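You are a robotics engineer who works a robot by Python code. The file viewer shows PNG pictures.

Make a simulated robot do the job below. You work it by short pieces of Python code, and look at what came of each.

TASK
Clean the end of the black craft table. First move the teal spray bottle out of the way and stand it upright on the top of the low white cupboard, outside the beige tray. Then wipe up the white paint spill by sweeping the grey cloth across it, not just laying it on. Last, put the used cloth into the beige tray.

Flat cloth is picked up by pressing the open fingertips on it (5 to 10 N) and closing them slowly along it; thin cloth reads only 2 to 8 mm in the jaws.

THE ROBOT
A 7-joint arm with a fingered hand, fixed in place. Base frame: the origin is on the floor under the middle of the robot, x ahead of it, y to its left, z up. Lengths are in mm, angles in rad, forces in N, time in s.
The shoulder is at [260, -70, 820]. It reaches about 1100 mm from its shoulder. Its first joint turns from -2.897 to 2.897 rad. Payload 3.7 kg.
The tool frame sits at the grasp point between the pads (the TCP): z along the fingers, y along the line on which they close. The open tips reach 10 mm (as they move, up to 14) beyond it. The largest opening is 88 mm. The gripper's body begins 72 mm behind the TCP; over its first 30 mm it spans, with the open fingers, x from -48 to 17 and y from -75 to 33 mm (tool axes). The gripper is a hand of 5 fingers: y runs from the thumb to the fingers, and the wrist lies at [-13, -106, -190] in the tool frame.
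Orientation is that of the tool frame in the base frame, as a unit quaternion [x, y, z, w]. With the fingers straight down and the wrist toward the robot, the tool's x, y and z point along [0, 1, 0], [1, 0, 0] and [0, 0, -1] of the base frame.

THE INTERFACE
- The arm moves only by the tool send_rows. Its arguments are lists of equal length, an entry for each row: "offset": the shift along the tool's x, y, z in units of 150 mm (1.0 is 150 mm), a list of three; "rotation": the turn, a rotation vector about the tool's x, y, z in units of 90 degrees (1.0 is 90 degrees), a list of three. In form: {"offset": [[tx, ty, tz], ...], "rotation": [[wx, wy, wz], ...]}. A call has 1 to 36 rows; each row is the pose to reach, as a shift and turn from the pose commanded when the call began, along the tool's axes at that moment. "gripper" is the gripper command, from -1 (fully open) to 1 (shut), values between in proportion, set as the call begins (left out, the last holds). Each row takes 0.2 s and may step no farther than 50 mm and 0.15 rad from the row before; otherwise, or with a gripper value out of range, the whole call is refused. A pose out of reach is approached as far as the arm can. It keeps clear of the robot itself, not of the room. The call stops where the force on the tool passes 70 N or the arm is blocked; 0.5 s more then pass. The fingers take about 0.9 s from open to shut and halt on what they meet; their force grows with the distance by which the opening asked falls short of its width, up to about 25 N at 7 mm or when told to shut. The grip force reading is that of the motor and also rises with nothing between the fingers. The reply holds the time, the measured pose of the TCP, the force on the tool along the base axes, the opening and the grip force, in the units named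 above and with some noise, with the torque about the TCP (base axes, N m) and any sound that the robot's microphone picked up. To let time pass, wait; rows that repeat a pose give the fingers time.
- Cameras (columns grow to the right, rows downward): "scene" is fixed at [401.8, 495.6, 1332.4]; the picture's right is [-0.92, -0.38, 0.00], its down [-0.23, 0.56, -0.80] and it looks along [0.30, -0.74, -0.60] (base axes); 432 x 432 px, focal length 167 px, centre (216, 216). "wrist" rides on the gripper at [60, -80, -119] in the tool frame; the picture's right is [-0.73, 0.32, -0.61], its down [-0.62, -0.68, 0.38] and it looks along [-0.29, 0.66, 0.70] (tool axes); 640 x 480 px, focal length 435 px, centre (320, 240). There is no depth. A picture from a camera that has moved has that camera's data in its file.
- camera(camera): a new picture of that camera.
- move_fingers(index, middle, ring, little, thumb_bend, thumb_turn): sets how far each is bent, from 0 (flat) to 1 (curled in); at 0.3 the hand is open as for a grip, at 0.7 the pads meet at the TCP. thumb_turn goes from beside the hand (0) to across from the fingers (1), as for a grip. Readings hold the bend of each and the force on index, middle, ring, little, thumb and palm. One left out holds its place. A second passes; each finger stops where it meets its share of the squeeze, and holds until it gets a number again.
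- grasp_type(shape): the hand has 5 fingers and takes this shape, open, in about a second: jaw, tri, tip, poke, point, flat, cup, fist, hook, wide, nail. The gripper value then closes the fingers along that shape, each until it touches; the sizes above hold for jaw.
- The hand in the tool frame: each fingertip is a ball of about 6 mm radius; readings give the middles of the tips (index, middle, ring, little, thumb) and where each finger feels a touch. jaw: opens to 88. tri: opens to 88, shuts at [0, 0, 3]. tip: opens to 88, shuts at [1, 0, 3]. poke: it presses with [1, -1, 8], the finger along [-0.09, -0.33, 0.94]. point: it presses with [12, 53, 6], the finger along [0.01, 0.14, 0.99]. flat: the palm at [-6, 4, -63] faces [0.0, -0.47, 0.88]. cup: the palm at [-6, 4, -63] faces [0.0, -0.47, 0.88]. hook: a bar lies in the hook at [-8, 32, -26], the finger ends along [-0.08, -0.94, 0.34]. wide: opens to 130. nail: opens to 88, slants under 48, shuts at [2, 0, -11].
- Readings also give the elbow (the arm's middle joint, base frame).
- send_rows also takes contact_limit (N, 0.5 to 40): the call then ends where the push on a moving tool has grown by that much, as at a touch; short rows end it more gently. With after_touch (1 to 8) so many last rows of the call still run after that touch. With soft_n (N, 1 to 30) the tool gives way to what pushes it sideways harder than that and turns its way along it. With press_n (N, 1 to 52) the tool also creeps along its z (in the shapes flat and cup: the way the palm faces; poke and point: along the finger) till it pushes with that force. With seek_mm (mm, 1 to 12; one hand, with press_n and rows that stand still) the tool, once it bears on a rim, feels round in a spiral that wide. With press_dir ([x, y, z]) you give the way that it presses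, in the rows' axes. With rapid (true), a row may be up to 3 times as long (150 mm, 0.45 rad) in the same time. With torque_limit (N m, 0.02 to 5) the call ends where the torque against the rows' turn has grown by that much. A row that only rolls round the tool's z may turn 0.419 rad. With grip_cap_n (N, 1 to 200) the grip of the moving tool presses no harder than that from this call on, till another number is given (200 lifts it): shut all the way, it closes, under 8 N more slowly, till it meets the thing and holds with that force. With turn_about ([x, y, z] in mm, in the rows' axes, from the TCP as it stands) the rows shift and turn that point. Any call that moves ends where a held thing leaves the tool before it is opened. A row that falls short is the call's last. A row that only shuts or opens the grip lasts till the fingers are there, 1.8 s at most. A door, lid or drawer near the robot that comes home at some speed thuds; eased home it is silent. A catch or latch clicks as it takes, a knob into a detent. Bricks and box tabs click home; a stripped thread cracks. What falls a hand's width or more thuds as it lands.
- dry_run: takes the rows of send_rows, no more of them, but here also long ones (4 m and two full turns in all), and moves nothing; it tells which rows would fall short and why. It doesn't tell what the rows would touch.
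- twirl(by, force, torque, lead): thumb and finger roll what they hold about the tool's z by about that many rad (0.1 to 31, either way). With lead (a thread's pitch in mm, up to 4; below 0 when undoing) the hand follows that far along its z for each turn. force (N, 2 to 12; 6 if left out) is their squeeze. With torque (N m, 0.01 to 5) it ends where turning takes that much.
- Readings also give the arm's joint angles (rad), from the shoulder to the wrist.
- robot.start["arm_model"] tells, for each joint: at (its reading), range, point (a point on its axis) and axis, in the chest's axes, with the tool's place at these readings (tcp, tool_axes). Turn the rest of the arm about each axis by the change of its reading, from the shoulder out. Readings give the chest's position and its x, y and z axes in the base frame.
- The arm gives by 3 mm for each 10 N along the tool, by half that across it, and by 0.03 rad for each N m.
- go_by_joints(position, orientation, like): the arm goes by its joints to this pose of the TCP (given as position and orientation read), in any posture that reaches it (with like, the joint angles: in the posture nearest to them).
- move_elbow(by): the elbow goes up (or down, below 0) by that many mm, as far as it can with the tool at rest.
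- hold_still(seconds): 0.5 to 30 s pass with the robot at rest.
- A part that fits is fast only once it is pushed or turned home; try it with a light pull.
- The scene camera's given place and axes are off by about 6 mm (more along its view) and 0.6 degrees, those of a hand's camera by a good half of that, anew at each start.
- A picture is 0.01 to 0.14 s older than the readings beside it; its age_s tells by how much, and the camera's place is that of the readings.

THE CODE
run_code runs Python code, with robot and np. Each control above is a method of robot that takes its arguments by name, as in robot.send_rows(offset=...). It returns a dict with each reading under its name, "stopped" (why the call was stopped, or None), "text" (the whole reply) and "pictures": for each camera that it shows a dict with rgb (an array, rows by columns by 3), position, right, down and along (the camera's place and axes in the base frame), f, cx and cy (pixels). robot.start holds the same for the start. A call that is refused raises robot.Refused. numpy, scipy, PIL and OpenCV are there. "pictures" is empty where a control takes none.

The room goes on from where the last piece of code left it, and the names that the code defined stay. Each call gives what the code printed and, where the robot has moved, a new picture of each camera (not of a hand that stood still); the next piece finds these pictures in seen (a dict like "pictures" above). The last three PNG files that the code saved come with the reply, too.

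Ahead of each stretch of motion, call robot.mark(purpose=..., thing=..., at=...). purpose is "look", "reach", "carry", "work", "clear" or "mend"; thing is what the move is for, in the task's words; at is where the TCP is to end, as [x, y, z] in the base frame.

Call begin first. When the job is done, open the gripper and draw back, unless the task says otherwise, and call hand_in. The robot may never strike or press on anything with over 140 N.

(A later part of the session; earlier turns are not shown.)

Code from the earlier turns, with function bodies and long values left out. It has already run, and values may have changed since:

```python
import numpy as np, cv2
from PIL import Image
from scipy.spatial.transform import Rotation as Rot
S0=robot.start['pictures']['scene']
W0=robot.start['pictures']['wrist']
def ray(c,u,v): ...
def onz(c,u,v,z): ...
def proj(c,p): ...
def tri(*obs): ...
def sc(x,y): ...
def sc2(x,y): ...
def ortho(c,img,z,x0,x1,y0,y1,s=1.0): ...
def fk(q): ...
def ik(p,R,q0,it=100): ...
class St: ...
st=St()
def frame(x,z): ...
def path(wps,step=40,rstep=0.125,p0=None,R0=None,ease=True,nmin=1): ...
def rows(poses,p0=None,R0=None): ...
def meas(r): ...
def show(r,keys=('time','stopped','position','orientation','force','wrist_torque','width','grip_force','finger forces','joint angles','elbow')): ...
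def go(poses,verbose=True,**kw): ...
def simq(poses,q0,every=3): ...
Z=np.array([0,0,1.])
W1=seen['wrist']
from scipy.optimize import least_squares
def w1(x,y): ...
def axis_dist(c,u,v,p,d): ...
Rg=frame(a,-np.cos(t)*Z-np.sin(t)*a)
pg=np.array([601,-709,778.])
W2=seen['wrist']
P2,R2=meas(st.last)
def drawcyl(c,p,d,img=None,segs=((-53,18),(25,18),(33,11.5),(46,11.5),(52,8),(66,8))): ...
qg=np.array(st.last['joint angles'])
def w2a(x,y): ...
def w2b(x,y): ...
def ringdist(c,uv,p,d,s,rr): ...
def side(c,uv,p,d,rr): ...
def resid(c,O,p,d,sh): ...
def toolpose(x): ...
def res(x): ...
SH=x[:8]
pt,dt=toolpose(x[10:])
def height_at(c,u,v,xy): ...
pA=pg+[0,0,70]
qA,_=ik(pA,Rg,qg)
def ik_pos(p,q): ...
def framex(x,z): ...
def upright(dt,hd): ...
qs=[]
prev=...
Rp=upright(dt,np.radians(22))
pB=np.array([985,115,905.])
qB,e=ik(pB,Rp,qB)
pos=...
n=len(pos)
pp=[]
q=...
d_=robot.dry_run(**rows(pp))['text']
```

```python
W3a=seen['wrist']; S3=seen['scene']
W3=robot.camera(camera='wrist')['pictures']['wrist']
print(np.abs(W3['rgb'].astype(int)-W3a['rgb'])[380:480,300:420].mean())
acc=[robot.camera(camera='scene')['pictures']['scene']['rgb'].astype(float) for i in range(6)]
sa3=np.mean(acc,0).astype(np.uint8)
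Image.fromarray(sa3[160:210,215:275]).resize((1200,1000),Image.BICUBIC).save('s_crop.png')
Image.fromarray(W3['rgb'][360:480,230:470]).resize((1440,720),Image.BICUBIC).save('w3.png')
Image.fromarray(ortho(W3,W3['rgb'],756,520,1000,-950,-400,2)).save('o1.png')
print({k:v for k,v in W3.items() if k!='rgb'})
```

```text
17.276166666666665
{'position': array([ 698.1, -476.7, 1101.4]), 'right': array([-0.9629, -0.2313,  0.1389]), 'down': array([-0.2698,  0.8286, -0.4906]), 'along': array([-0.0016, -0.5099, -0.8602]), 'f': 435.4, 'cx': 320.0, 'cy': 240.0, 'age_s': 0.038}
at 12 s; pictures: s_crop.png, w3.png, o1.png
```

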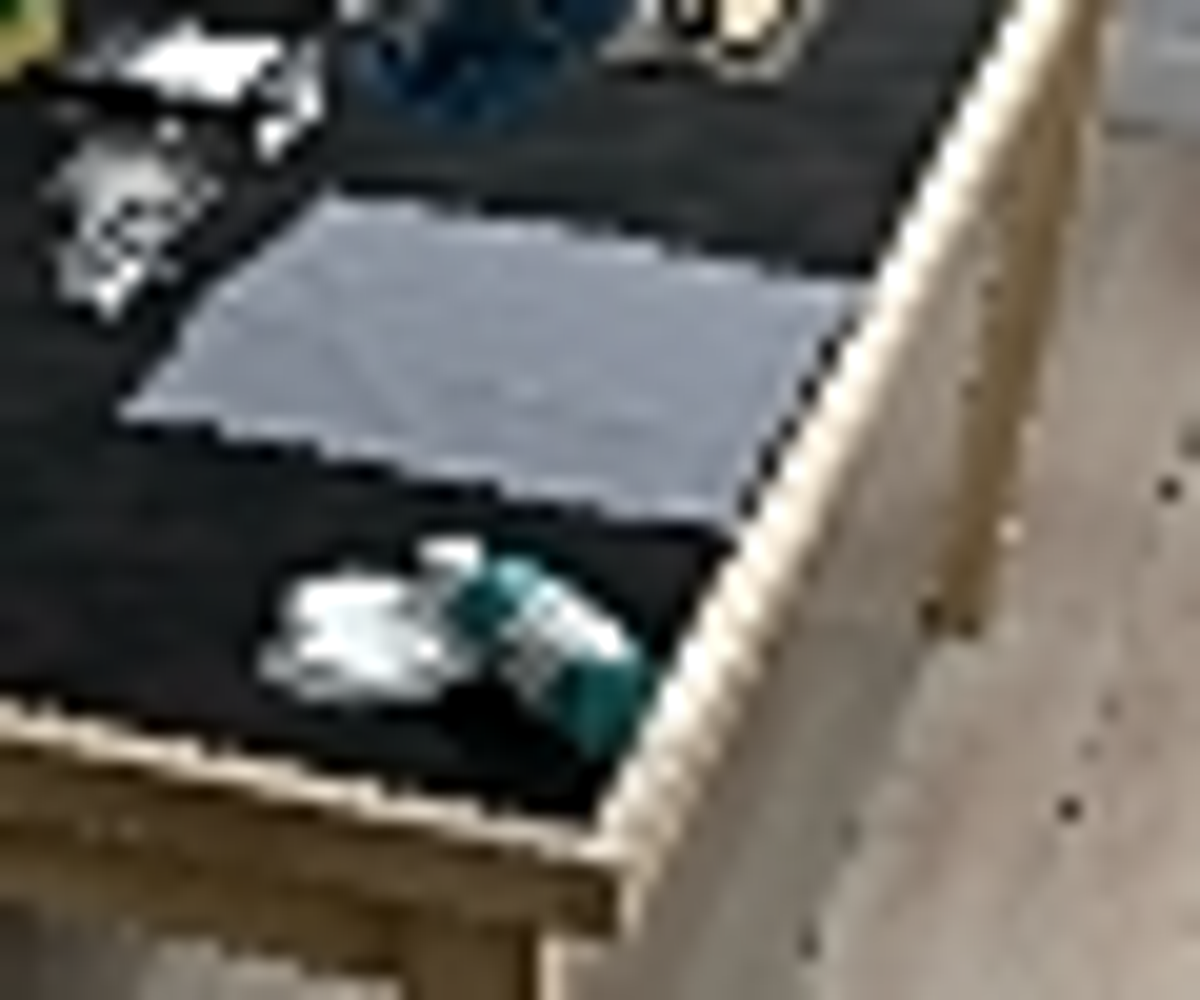

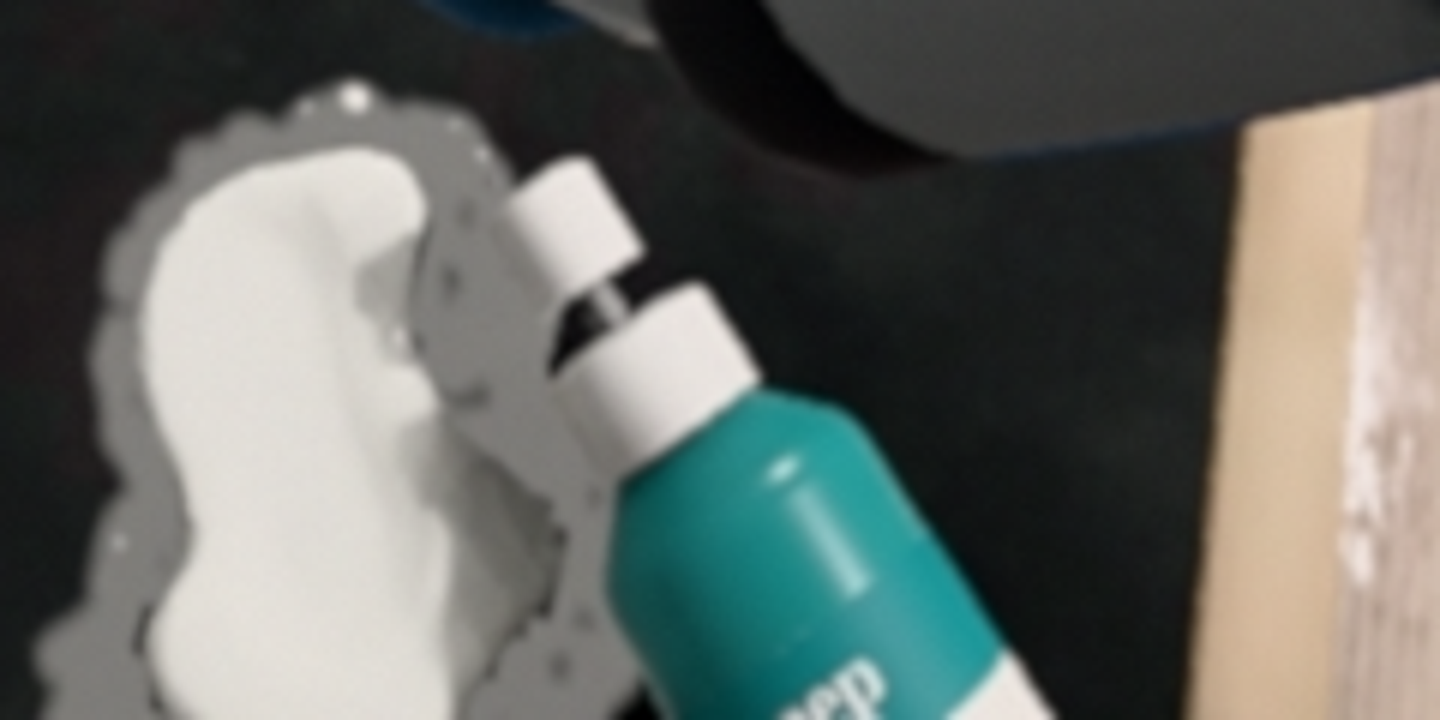

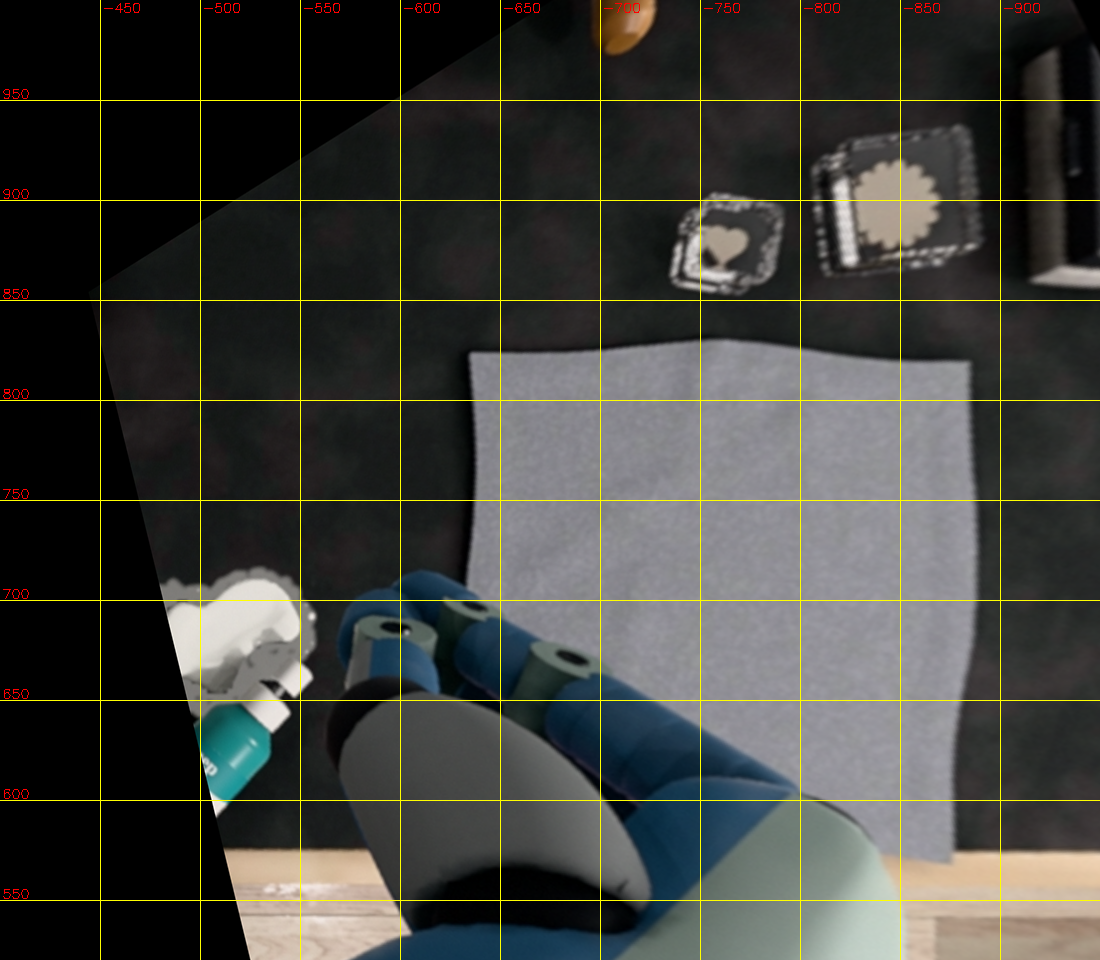

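```python
ims=[W3a['rgb'],W3['rgb']]
for i in range(2):
    r_=robot.camera(camera='wrist'); ims.append(r_['pictures']['wrist']['rgb']); print(r_.get('time'))
W3=r_['pictures']['wrist']
Image.fromarray(np.vstack([np.hstack([i[360:480,230:470] for i in ims[:2]]),np.hstack([i[360:480,230:470] for i in ims[2:]])])).resize((1440,720),Image.BICUBIC).save('w3.png')
```

```text
None
None
at 12 s; pictures: w3.png
```

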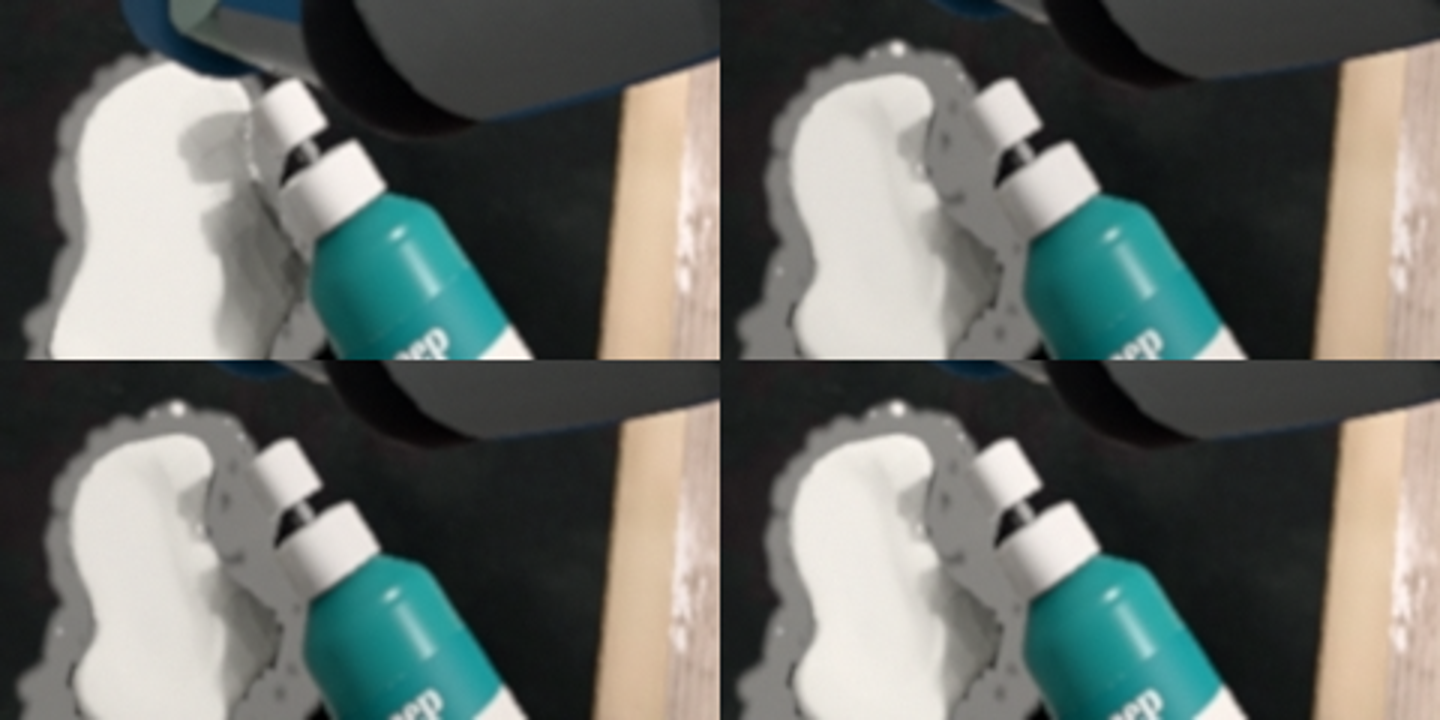

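```python
# shadow check
h1=np.array([600,-708.2,775.4])+60*np.array([np.cos(-0.579),np.sin(-0.579),0]); h2=P2+R2@(pt+60*dt)
print(h1.round(1),onz(W1,46,339,758).round(1),h2.round(1),onz(W2,101,225,758).round(1))
# fingertips in the pictures
def tips_on(c,r):
    P,R=meas(r); img=cv2.resize(c['rgb'],None,fx=3,fy=3,interpolation=cv2.INTER_CUBIC)
    for f_ in r['fingertips']:
        p=P+R@np.array(f_); uv=proj(c,p)*3; rad=6*c['f']/((p-c['position'])@c['along'])*3
        cv2.circle(img,tuple(uv.round().astype(int)),int(rad),(255,0,0),1)
    return img
Image.fromarray(tips_on(W0,robot.start)[450:1440,550:1500]).save('a.png')
Image.fromarray(tips_on(W3a,st.last)[600:1300,700:1500]).save('b.png')
Image.fromarray(cv2.resize(W3['rgb'],None,fx=2,fy=2,interpolation=cv2.INTER_CUBIC)).save('c.png')
```

```text
[ 650.2 -741.   775.4] [ 667.1 -734.3  758. ] [ 648.6 -744.7  787. ] [ 666.6 -738.7  758. ]
at 12 s; pictures: a.png, b.png, c.png
```

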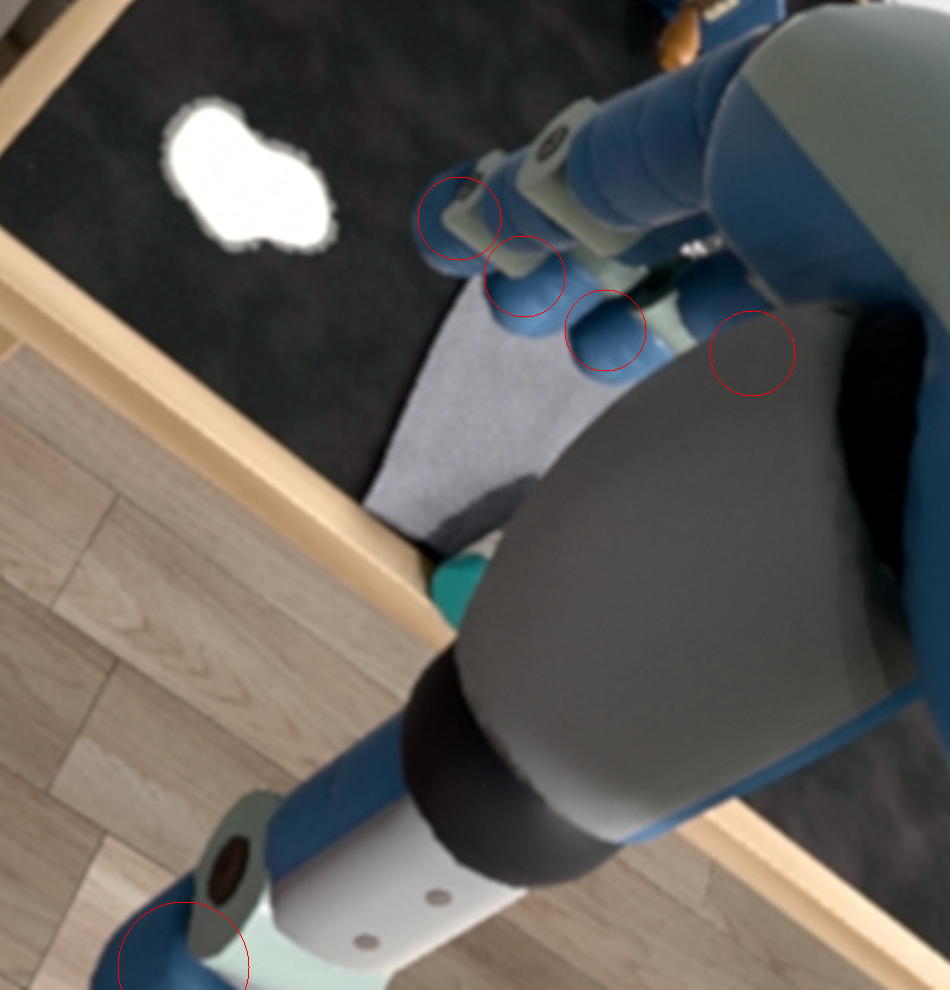

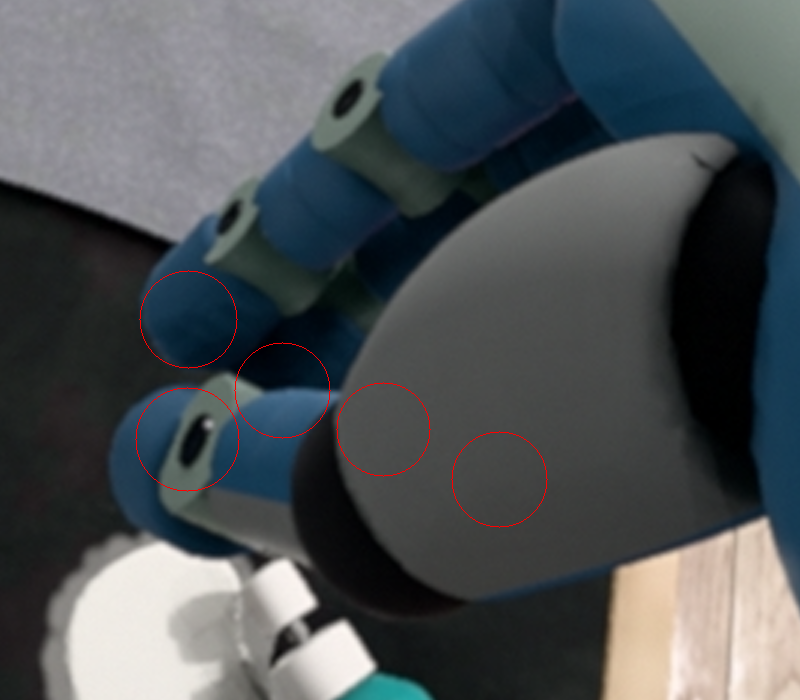

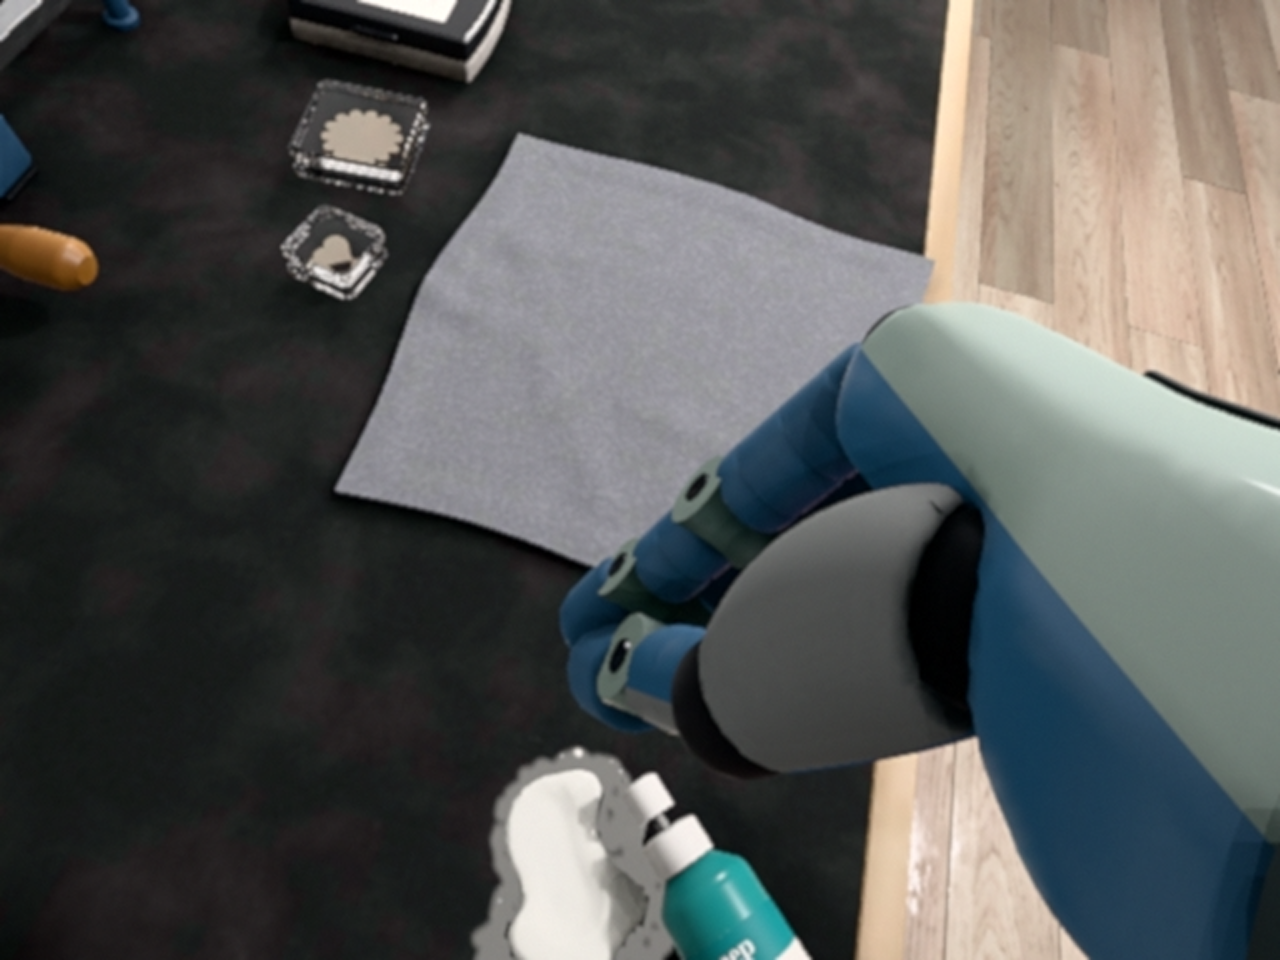

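```python
def crop(c,u,v,h=20,k=10):
    im=cv2.copyMakeBorder(c['rgb'],h,h,h,h,cv2.BORDER_CONSTANT); o=cv2.resize(im[v:v+2*h,u:u+2*h],None,fx=k,fy=k,interpolation=cv2.INTER_CUBIC)
    cv2.drawMarker(o,(h*k,h*k),(255,0,0),cv2.MARKER_CROSS,14,1); return o
Image.fromarray(np.hstack([crop(W1,213,151),crop(W2,313,36),crop(W3,466,130)])).save('a.png')
# subpixel black/wood edge points
def edge_row(c,v,u0,u1):
    g=c['rgb'][v-1:v+2,u0:u1].astype(float).mean((0,2)); lo,hi=g[:3].mean(),g[-3:].mean(); m=(lo+hi)/2
    i=np.argmax((g-m)*np.sign(hi-lo)>0); return (u0+i-1+(m-g[i-1])/(g[i]-g[i-1])+0.5,v+0.5)
E={}
E['W1']=[edge_row(W1,v,195,212) for v in (10,40,70,100,130)]
E['W2']=[edge_row(W2,v,290,306) for v in (4,10,16)]
E['W3']=[edge_row(W3,v,int(474-v*0.0935)-8,int(474-v*0.0935)+8) for v in (10,40,70,100,120,400,430,470)]
E['W0']=[edge_row(W0,v,int(172+(v-215.5)*1.3)-7,int(172+(v-215.5)*1.3)+9) for v in (225,245,265,285,305)]
CAMS=dict(W0=W0,W1=W1,W2=W2,W3=W3)
for k in E:
    for z in (756,762): print(k,z,[onz(CAMS[k],*q,z)[0].round(1) for q in E[k]])
```

```text
W1 756 [np.float64(577.6), np.float64(577.9), np.float64(577.7), np.float64(577.4), np.float64(577.7)]
W1 762 [np.float64(581.5), np.float64(581.7), np.float64(581.6), np.float64(581.3), np.float64(581.5)]
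W2 756 [np.float64(573.9), np.float64(573.9), np.float64(573.7)]
W2 762 [np.float64(580.2), np.float64(580.3), np.float64(580.1)]
W3 756 [np.float64(573.9), np.float64(574.2), np.float64(574.2), np.float64(574.4), np.float64(574.5), np.float64(575.0), np.float64(575.1), np.float64(575.3)]
W3 762 [np.float64(576.1), np.float64(576.4), np.float64(576.4), np.float64(576.6), np.float64(576.6), np.float64(577.2), np.float64(577.2), np.float64(577.4)]
W0 756 [np.float64(578.1), np.float64(578.0), np.float64(578.0), np.float64(578.1), np.float64(577.9)]
W0 762 [np.float64(574.1), np.float64(574.0), np.float64(574.1), np.float64(574.1), np.float64(573.9)]
at 12 s; pictures: a.png
```

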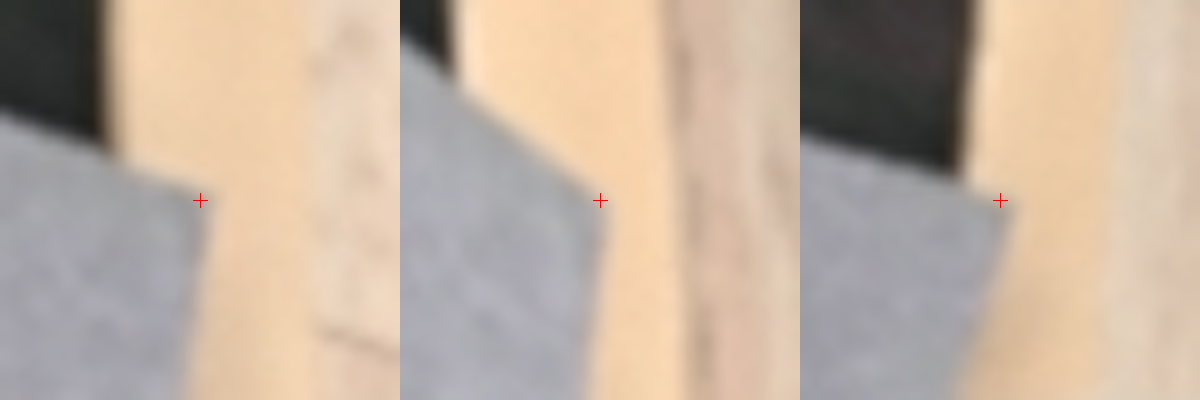

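```python
def cam_tool(c,Rt,x):
    dR=Rot.from_rotvec(Rt@x[3:6]).as_matrix()
    d=dict(c); d['position']=np.array(c['position'])+Rt@x[:3]
    for k in ('right','down','along'): d[k]=dR@np.array(c[k])
    return d
CT=np.array([[-0.7263,0.3239,-0.6062],[-0.6237,-0.6813,0.3833],[-0.2889,0.6564,0.6969]]).T  # cam axes in tool
def toolR(c): return np.stack([c['right'],c['down'],c['along']],1)@CT.T
# matches on rectified floor pictures
def rect(c,z,x0,x1,y0,y1,s):
    ys=np.arange(y1,y0,-1/s); xs=np.arange(x1,x0,-1/s); Y,X=np.meshgrid(ys,xs)
    P=np.stack([X,Y,np.full_like(X,z)],-1)-c['position']; Zc=P@c['along']
    U=c['cx']+c['f']*(P@c['right'])/Zc-0.5; V=c['cy']+c['f']*(P@c['down'])/Zc-0.5; U[Zc<=0]=-9
    return cv2.remap(cv2.cvtColor(c['rgb'],cv2.COLOR_RGB2GRAY),U.astype(np.float32),V.astype(np.float32),cv2.INTER_CUBIC),(lambda q: np.array([x1-q[1]/s,y1-q[0]/s,z]))
def matches(ca,cb,z,box,s,tol):
    A,fa=rect(ca,z,*box,s); B,fb=rect(cb,z,*box,s); sift=cv2.SIFT_create(contrastThreshold=0.005)
    ka,da=sift.detectAndCompute(A,None); kb,db=sift.detectAndCompute(B,None); out=[]
    for m,n_ in cv2.BFMatcher().knnMatch(da,db,k=2):
        if m.distance<0.75*n_.distance:
            pa,pb=fa(ka[m.queryIdx].pt),fb(kb[m.trainIdx].pt)
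            if np.linalg.norm(pa-pb)<tol: out.append((proj(ca,pa),proj(cb,pb),pa,pa-pb))
    return out
M={}
for k1,k2 in (('W1','W2'),('W1','W3'),('W0','W3'),('W0','W1')):
    M[k1,k2,'floor']=matches(CAMS[k1],CAMS[k2],0,(-900,700,-2500,0),0.4,40)
    M[k1,k2,'top']=matches(CAMS[k1],CAMS[k2],760,(585,1000,-1000,-430),2,12)
for k,v in M.items(): print(k,len(v),np.median([m[3] for m in v],0).round(1) if v else '')
```

```text
('W1', 'W2', 'floor') 95 [ 3.2 -1.1  0. ]
('W1', 'W2', 'top') 556 [2.6 4.1 0. ]
('W1', 'W3', 'floor') 62 [10.4  3.   0. ]
('W1', 'W3', 'top') 75 [2.9 2.9 0. ]
('W0', 'W3', 'floor') 0 
('W0', 'W3', 'top') 15 [-1.9 -3.2  0. ]
('W0', 'W1', 'floor') 0 
('W0', 'W1', 'top') 1 [-2.6 -2.7  0. ]
at 12 s; pictures: none, as the robot has not moved
```

```python
rng=np.random.default_rng(0)
MM={k:[v[i] for i in rng.permutation(len(v))[:40]] for k,v in M.items() if len(v)>3}
names=['W0','W1','W2','W3']
def cams_of(x):
    C={}
    for i,k in enumerate(names): C[k]=cam_tool(CAMS[k],toolR(CAMS[k]),x[:6]+x[10+6*i:16+6*i])
    return C
def res(x):
    C=cams_of(x); zt,zc,xe,sl=x[6:10]; out=list(x[:3]/2.5)+list(x[3:6]/0.005)+[sl/0.01]
    for i in range(4): out+=list(x[10+6*i:13+6*i]/0.4)+list(x[13+6*i:16+6*i]/0.0015)
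    for k in E:
        for q in E[k]:
            p=onz(C[k],*q,zt); out.append((p[0]-xe-sl*(p[1]+700))/0.7)
    for (k1,k2,kind),v in MM.items():
        for ua,ub,pa,_ in v:
            oncloth=575<pa[0]<825 and -880<pa[1]<-635
            if kind=='top' and not oncloth: 
                if not(pa[0]<850): continue
            z=0 if kind=='floor' else (zc if oncloth else zt)
            out+=list((proj(C[k2],onz(C[k1],*ua,z))-ub)/(1.0 if kind=='floor' else 2.0))
    return np.array(out)
x0=np.zeros(34); x0[6:9]=[758,762,577]
s_=least_squares(res,x0,loss='soft_l1',x_scale='jac'); XB=s_.x
J=s_.jac; sd=np.sqrt(np.diag(np.linalg.inv(J.T@J)))
print(XB[:10].round(4),sd[:10].round(4),np.std(s_.fun)); print(XB[10:].reshape(4,6).round(4))
MOUNT=XB[:6].copy()
def cal(c): return cam_tool(c,toolR(c),MOUNT)
for m in sorted(M['W1','W2','top'],key=lambda m:m[2][1])[::28]:
    C=cams_of(XB); print(tri((C['W1'],*m[0]),(C['W2'],*m[1])),end=' ')
```

```text
[-7.010000e-01  3.028500e+00  1.846000e+00 -1.900000e-03  1.300000e-03
 -5.000000e-04  7.600466e+02  7.647842e+02  5.778755e+02  2.000000e-03] [1.609  1.218  1.4591 0.0017 0.0022 0.003  1.5619 1.5227 0.8431 0.0029] 0.8971414922262645
[[ 4.500e-03 -8.400e-03 -6.800e-03  1.000e-04  0.000e+00  1.000e-04]
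 [-2.240e-01  4.289e-01 -1.349e-01 -5.000e-04 -2.000e-04  1.800e-03]
 [ 9.480e-02 -5.670e-01  1.347e-01 -6.000e-04 -5.000e-04 -5.000e-04]
 [ 8.320e-02  9.460e-02  4.530e-02  9.000e-04  7.000e-04 -1.000e-03]]
(array([ 598. , -861.6,  766.6]), [0.0, 0.0]) (array([ 625. , -842.5,  764.6]), [0.1, 0.1]) (array([ 622.3, -834.5,  764.9]), [0.0, 0.0]) (array([ 599.3, -828.6,  765. ]), [0.1, 0.1]) (array([ 620.1, -824. ,  764.9]), [0.0, 0.0]) (array([ 625.5, -817.5,  764.6]), [0.0, 0.0]) (array([ 598. , -812.4,  765.2]), [0.1, 0.1]) (array([ 601.9, -807.9,  765. ]), [0.0, 0.0]) (array([ 656.3, -805.1,  764. ]), [0.2, 0.2]) (array([ 650.1, -802.3,  765.2]), [0.0, 0.0]) (array([ 682.6, -799.1,  764.7]), [0.0, 0.0]) (array([ 610.1, -796.6,  764.8]), [0.0, 0.0]) (array([ 622.9, -793.3,  764.9]), [0.0, 0.0]) (array([ 630. , -789.7,  764.7]), [0.0, 0.0]) (array([ 604.1, -786.5,  764.8]), [0.0, 0.0]) (array([ 671.8, -782.3,  764.7]), [0.0, 0.0]) (array([ 677.4, -778.4,  764.8]), [0.0, 0.0]) (array([ 608.9, -773.7,  764.7]), [0.1, 0.1]) (array([ 670. , -766.1,  764.4]), [0.0, 0.0]) (array([ 637.1, -687.1,  690.7]), [0.6, 0.6])
at 12 s; pictures: none, as the robot has not moved
```

```python
ZT=760.0
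C3=cal(W3); SHs=SH*0.972; print(SHs.round(1))
def w3(x,y): return (230+x/6,360+y/6)
O3=dict(body=[w3(*q) for q in [(880,460),(940,555),(1005,655),(1045,715),(620,625),(660,705)]],head=[w3(*q) for q in [(612,200),(528,255)]],collar=[w3(*q) for q in [(735,335),(575,425)]],
  htop=[w3(*q) for q in [(560,160),(520,188)]],hbot=[w3(*q) for q in [(610,274)]],ctop=[w3(*q) for q in [(660,292),(580,348)]],cbot=[w3(*q) for q in [(700,425)]])
def numjac(f,hs): return lambda x: np.array([(np.array(f(x+np.eye(len(hs))[i]*hh))-np.array(f(x-np.eye(len(hs))[i]*hh)))/(2*hh) for i,hh in enumerate(hs)]).T
def res(x): return resid(C3,O3,np.array([x[0],x[1],ZT+SHs[0]]),np.array([np.cos(x[2]),np.sin(x[2]),0]),SHs)
s_=least_squares(res,[622,-497,-0.8],jac=numjac(res,[.05,.05,.001])); x=s_.x; print(x,np.degrees(x[2]),np.round(s_.fun,1))
pb=np.array([x[0],x[1],ZT+SHs[0]]); ab=np.array([np.cos(x[2]),np.sin(x[2]),0])
print('base',pb+ab*SHs[3],'top',pb+ab*SHs[7])
t=np.radians(5); Rg=frame(ab,-np.cos(t)*Z-np.sin(t)*ab)
pg=pb+ab*6+[0,0,2.2]; pre=pg+[0,0,85]
pp=path([(pre,Rg)],step=30); print(len(pp),robot.dry_run(**rows(pp))['text']); q_=simq(pp,st.last['joint angles'])
```

```text
[ 17.4  10.5   6.9 -50.5  33.2  45.4  52.1  64.4]
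[ 622.64507104 -504.8326129    -0.77696288] -44.51669411482078 [-0.4 -0.2  0.2  0.6 -0.2  0.5 -0.3  0.2 -1.1 -1.7 -0.3 -0.  -0.8 -1.2
 -0.9 -1.7]
base [ 586.63121906 -469.42126669  777.38514931] top [ 668.59805525 -550.01681131  777.38514931]
8 every row is in reach
fingertips at the last pose, as now bent (base frame): [[626.0, -515.0, 860.0], [619.0, -506.0, 862.0], [608.0, -495.0, 867.0], [599.0, -488.0, 878.0], [626.0, -509.0, 864.0]]
0 [ 689. -527.  948.] [ 0.88  0.17  0.08  1.85 -0.35  0.57  1.37] 0.0 elbow [ 338. -160. 1273.] wrist [ 612. -439. 1131.]
3 [ 661. -519.  909.] [ 0.74  0.23  0.    1.83 -0.59  0.88  1.71] 0.0001 elbow [ 369. -169. 1264.] wrist [ 655. -427. 1107.]
6 [ 632. -510.  871.] [ 0.66  0.34 -0.04  1.78 -0.66  1.18  1.9 ] 0.0 elbow [ 413. -191. 1245.] wrist [ 698. -434. 1064.]
7 [ 627. -509.  865.] [ 0.65  0.36 -0.05  1.78 -0.66  1.23  1.92] 0.0 elbow [ 421. -195. 1241.] wrist [ 704. -436. 1055.]
at 12 s; pictures: scene, wrist
```

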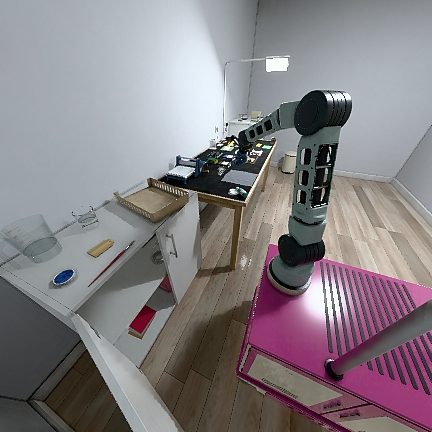

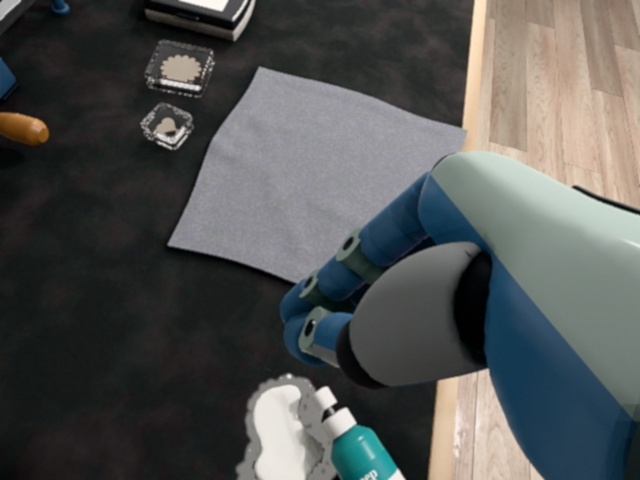

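```python
robot.mark(purpose='mend',thing='teal spray bottle',at=pg.round().tolist())
r=go(pp,gripper=-0.65)
```

```text
time: 14.3
position: [625.4, -508.5, 865.4]
orientation: [0.924, -0.38, -0.039, -0.02]
force: [-0.1, -0.2, -0.2]
wrist_torque: [0.04, 0.02, -0.05]
width: 73.8
grip_force: 0.1
shape: jaw
bend: [0.37, 0.37, 0.37, 0.39, 0.36, 0.98]
finger forces: [0.1, 0.1, 0.1, 0.0, 0.0, 0.0]
fingertips: [[5.3, 42.3, 3.0], [-9.2, 41.6, 2.9], [-23.9, 42.4, 0.2], [-36.5, 40.6, -11.9], [-0.3, -43.2, 3.1]]
joint angles: [0.642, 0.356, -0.063, 1.775, -0.651, 1.232, 1.913]
elbow: [420.1, -192.6, 1242.7]
joints allow a turn about the tool's z of: [1.92, -5.061]
chest position: [260.6, -0.9, 819.2]
chest axes: [[1.0, 0.0, -0.0011], [0.0, 1.0, 0.001], [0.0011, -0.001, 1.0]]
at 14 s; pictures: scene, wrist
```

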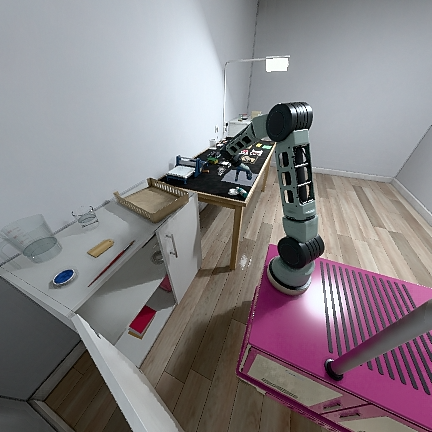

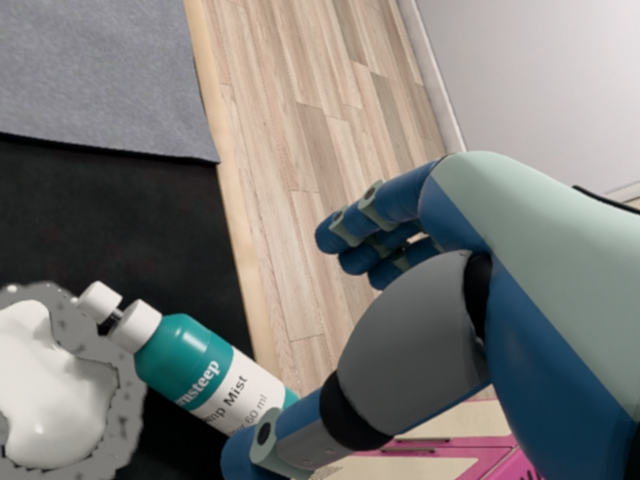

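```python
W4=seen['wrist']; C4=cal(W4)
im=drawcyl(C4,pb,ab,segs=((SHs[3],SHs[0]),(24,SHs[0]),(SHs[4],SHs[1]),(SHs[5],SHs[1]),(SHs[6],SHs[2]),(SHs[7],SHs[2])))
Image.fromarray(im[520:960,100:660]).resize((1120,880),Image.BICUBIC).save('a.png')
Image.fromarray(W4['rgb'][270:450,60:310]).resize((1250,900),Image.BICUBIC).save('b.png')
print([onz(C4,*edge_row(W4,v,int(215+(v-170)*0.205)-8,int(215+(v-170)*0.205)+8),ZT).round(1) for v in (175,220,270,330)])
```

```text
[array([ 577.7, -620.5,  760. ]), array([ 578. , -589.6,  760. ]), array([ 578.1, -556.9,  760. ]), array([ 578.3, -520. ,  760. ])]
at 14 s; pictures: a.png, b.png
```

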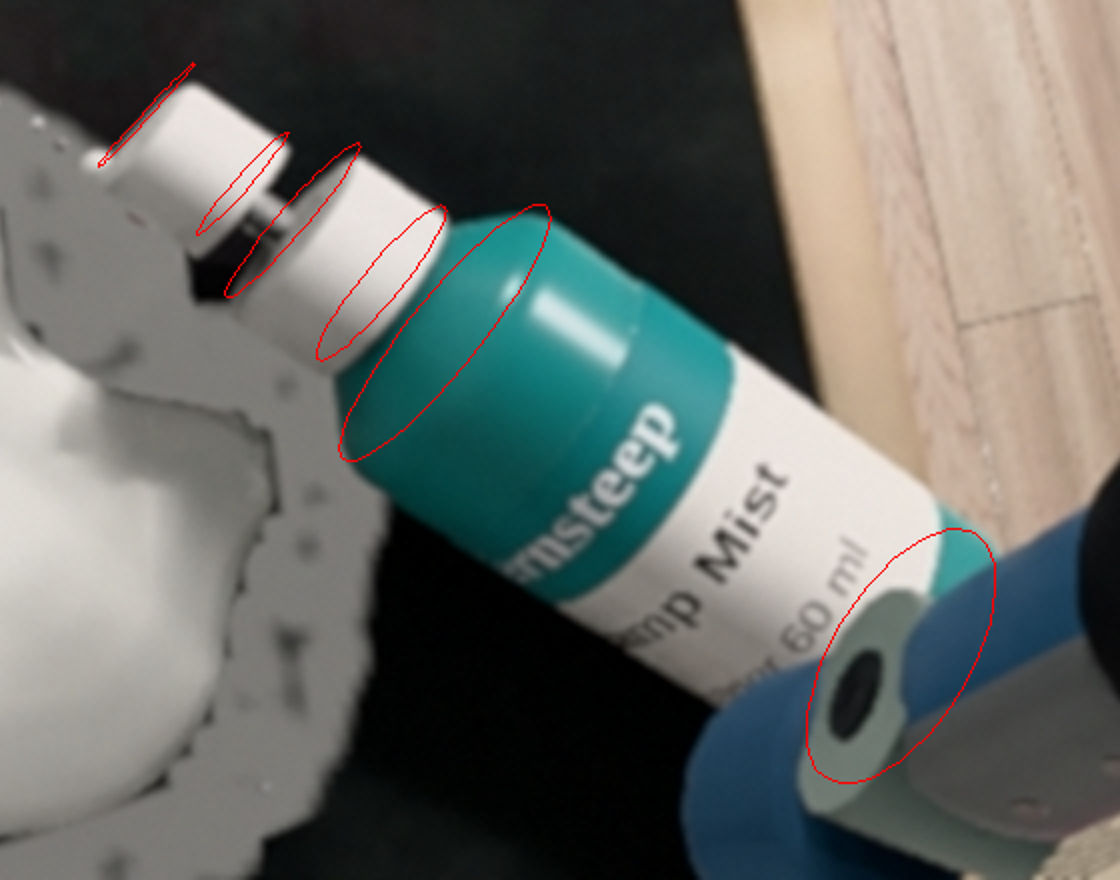

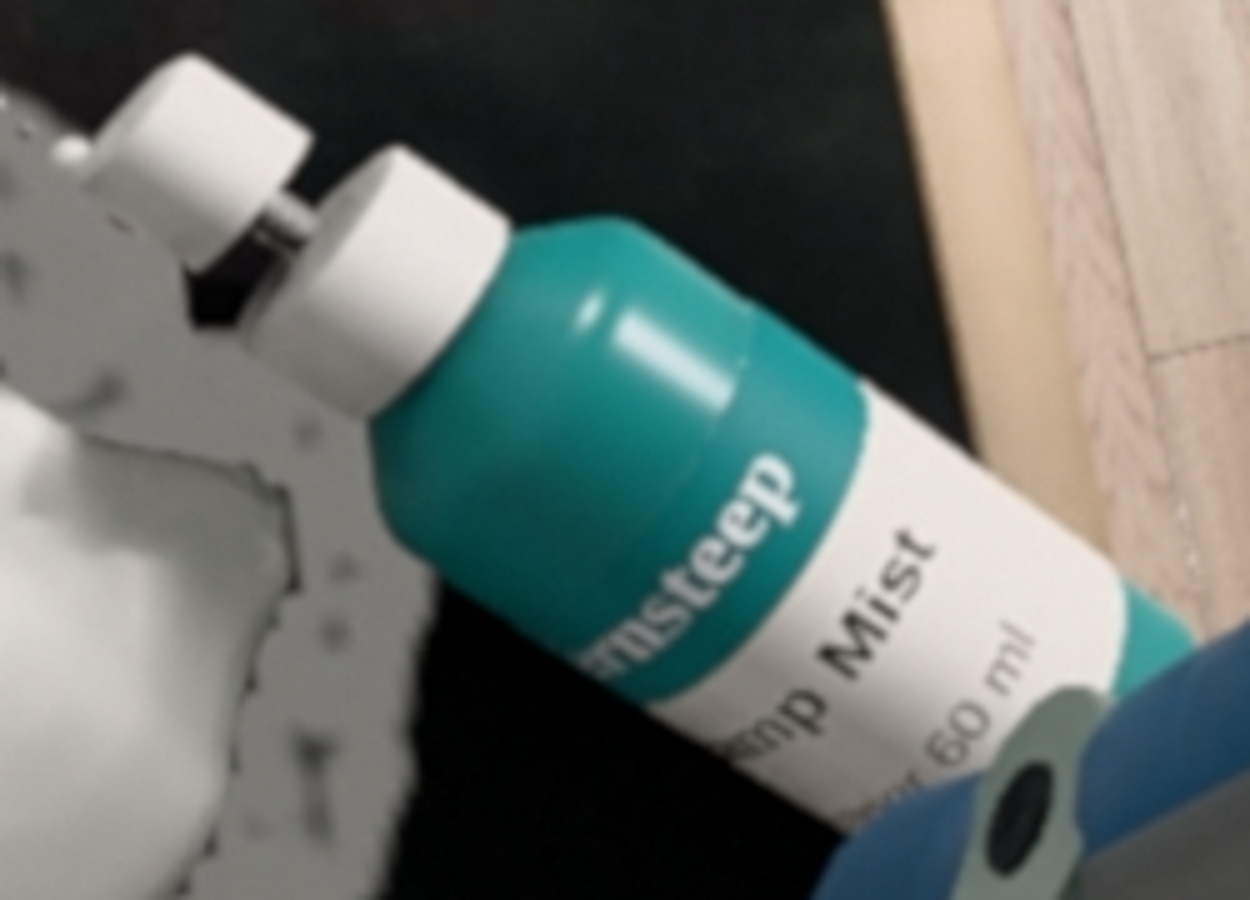

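```python
def w4(x,y): return (60+x/5,270+y/5)
O4=dict(body=[w4(*q) for q in [(680,252),(800,338),(900,405),(1110,558),(1160,603),(440,577),(560,655),(700,742),(830,825)]],head=[w4(*q) for q in [(255,92),(140,228)]],collar=[w4(*q) for q in [(455,183),(300,383)]],
  htop=[w4(*q) for q in [(135,98),(175,60)]],hbot=[w4(*q) for q in [(295,172),(235,245)]],ctop=[w4(*q) for q in [(350,176),(360,215),(300,292)]],cbot=[w4(*q) for q in [(490,275),(420,378)]])
def res(x):
    sh=SHs*x[4]; p=np.array([x[0],x[1],x[3]]); d=np.array([np.cos(x[2]),np.sin(x[2]),0])
    return resid(C4,O4,p,d,sh)+[0.5*v for v in resid(C3,O3,p,d,sh)]
s_=least_squares(res,[622,-505,-0.78,777,1],jac=numjac(res,[.05,.05,.001,.05,.001])); x=s_.x; print(x,np.degrees(x[2]),np.round(s_.fun,1))
def res(x):
    sh=SHs*x[3]; return resid(C4,O4,np.array([x[0],x[1],ZT+sh[0]]),np.array([np.cos(x[2]),np.sin(x[2]),0]),sh)
s_=least_squares(res,[622,-505,-0.78,1],jac=numjac(res,[.05,.05,.001,.001])); x=s_.x; print(x,np.degrees(x[2]),np.round(s_.fun,1))
SHs=SHs*x[3]; pb=np.array([x[0],x[1],ZT+SHs[0]]); ab=np.array([np.cos(x[2]),np.sin(x[2]),0])
Rg=frame(ab,-np.cos(t)*Z-np.sin(t)*ab); pg=pb+ab*6+[0,0,2.2]
# the arm settles about 1.2 mm short in x and 0.7 mm high
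pgc=pg+[1.2,0,-0.5]+Rg[:,1]*1.0; print(pb,pg)
robot.mark(purpose='mend',thing='teal spray bottle',at=pg.round().tolist())
r=go(path([(pgc,Rg)],step=22))
print(pg-np.array(r['position']))
if not r['stopped'] and abs(pg[2]-r['position'][2])<1.5:
    r=go([(pgc,Rg)]*1,gripper=1,grip_cap_n=12)
```

```text
[ 6.22157208e+02 -5.03265001e+02 -7.58365667e-01  7.78733541e+02
  1.00820843e+00] -43.45115206775957 [-0.6 -0.3  0.6  0.8 -0.5  0.1  0.4  0.3  0.4 -0.2 -0.1  0.   0.4 -0.1
  0.4 -1.2 -1.6 -0.6  0.8  0.2  0.8 -0.7  0.2  0.1  0.2  0.3 -0.8 -0.4
  0.5 -0.8  0.4 -1.9 -0.8 -0.6  0.2 -1.4 -1.4  0.1]
[ 621.57075565 -503.19145556   -0.75629569    1.01343217] -43.332551080631276 [-0.4 -0.2  0.7  0.8 -0.5 -0.   0.3  0.2  0.4  0.1 -0.4  0.4  0.1 -0.3
  0.2 -1.1 -1.4 -0.7  0.9  0.4  0.9 -0.5]
[ 621.57075565 -503.19145556  777.61866953] [ 625.93505372 -507.30884581  779.81866953]
time: 15.6
position: [626.4, -509.8, 779.4]
orientation: [0.927, -0.372, -0.039, -0.018]
force: [0.7, 0.6, -0.2]
wrist_torque: [0.03, -0.04, 0.0]
width: 73.8
grip_force: 0.0
shape: jaw
bend: [0.37, 0.37, 0.37, 0.39, 0.36, 0.98]
finger forces: [0.1, 0.0, 0.0, 0.0, 0.0, 0.0]
fingertips: [[5.3, 42.3, 3.0], [-9.2, 41.6, 2.9], [-23.9, 42.4, 0.2], [-36.5, 40.6, -11.9], [-0.3, -43.2, 3.1]]
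joint angles: [0.644, 0.45, -0.059, 1.869, -0.709, 1.077, 2.035]
elbow: [447.6, -216.0, 1222.7]
joints allow a turn about the tool's z of: [2.269, -5.236]
chest position: [260.6, -0.9, 819.2]
chest axes: [[1.0, 0.0, -0.0011], [0.0, 1.0, 0.001], [0.0011, -0.001, 1.0]]
[-0.46494628  2.49115419  0.41866953]
time: 18.1
position: [626.5, -509.8, 779.5]
orientation: [0.927, -0.372, -0.039, -0.018]
force: [0.0, -0.5, -0.3]
mean force: [-0.08, -0.01, -0.16]
wrist_torque: [0.02, 0.01, 0.02]
width: 27.3
grip_force: 11.7
shape: jaw
bend: [0.6, 0.6, 0.6, 0.65, 0.55, 1.0]
finger forces: [6.3, 3.5, 2.3, 0.0, 12.1, 0.1]
fingertips: [[6.0, 17.2, 3.4], [-9.3, 17.0, 2.7], [-22.2, 16.8, 1.2], [-35.3, 13.2, -10.1], [1.1, -24.9, 3.1]]
touch: [[4.5, 13.9, 3.0], [-9.0, 12.8, 3.1], [-23.4, 11.7, 1.2], -, [1.0, -20.4, 2.5]]
joint angles: [0.644, 0.45, -0.059, 1.869, -0.709, 1.077, 2.035]
elbow: [447.6, -216.0, 1222.7]
joints allow a turn about the tool's z of: [2.269, -5.236]
chest position: [260.6, -0.9, 819.2]
chest axes: [[1.0, 0.0, -0.0011], [0.0, 1.0, 0.001], [0.0011, -0.001, 1.0]]
at 18 s; pictures: scene, wrist
```

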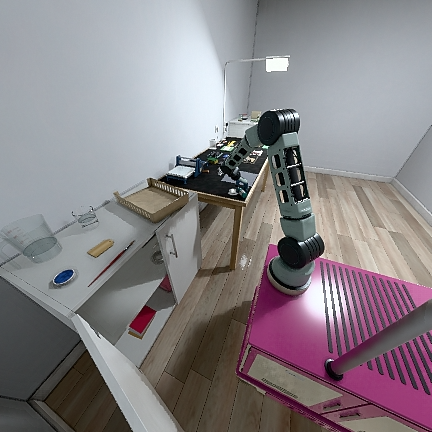

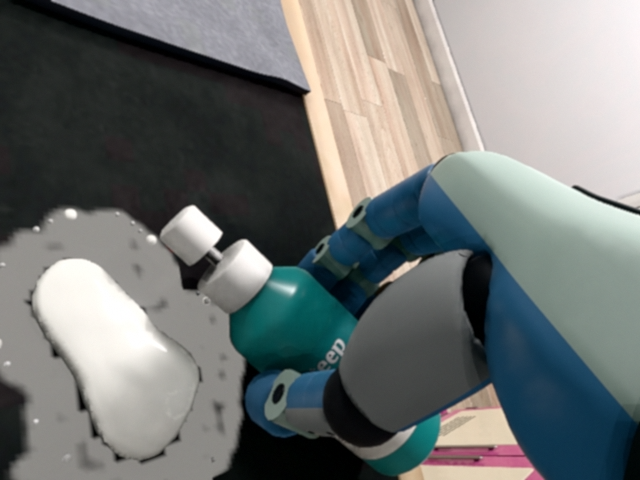

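```python
W5=seen['wrist']; r5=st.last
robot.mark(purpose='carry',thing='teal spray bottle',at=[985,115,858])
r=go(path([(pgc+[0,0,35],Rg)],step=9))
W6=r['pictures']['wrist'] if 'wrist' in r['pictures'] else robot.camera(camera='wrist')['pictures']['wrist']
Image.fromarray(np.hstack([W5['rgb'][190:480,140:450],W6['rgb'][190:480,140:450]])).resize((1550,725),Image.BICUBIC).save('a.png')
```

```text
time: 19.5
position: [625.9, -508.3, 813.8]
orientation: [0.927, -0.372, -0.039, -0.017]
force: [-0.1, 0.0, -1.8]
wrist_torque: [0.03, -0.03, -0.02]
width: 26.6
grip_force: 11.8
shape: jaw
bend: [0.6, 0.6, 0.6, 0.66, 0.55, 1.0]
finger forces: [6.7, 3.7, 2.2, 0.0, 12.8, 0.0]
fingertips: [[6.0, 17.2, 3.4], [-9.3, 17.0, 2.7], [-22.2, 16.8, 1.2], [-35.3, 13.2, -10.1], [1.6, -24.9, 2.1]]
touch: [[4.7, 14.1, 2.5], [-8.5, 13.1, 2.6], [-22.9, 12.7, 1.2], -, [0.1, -20.9, 1.9]]
joint angles: [0.641, 0.405, -0.061, 1.841, -0.686, 1.131, 1.984]
elbow: [437.4, -204.3, 1230.4]
joints allow a turn about the tool's z of: [2.094, -5.061]
chest position: [260.6, -0.9, 819.2]
chest axes: [[1.0, 0.0, -0.0011], [0.0, 1.0, 0.001], [0.0011, -0.001, 1.0]]
at 20 s; pictures: scene, wrist, a.png
```

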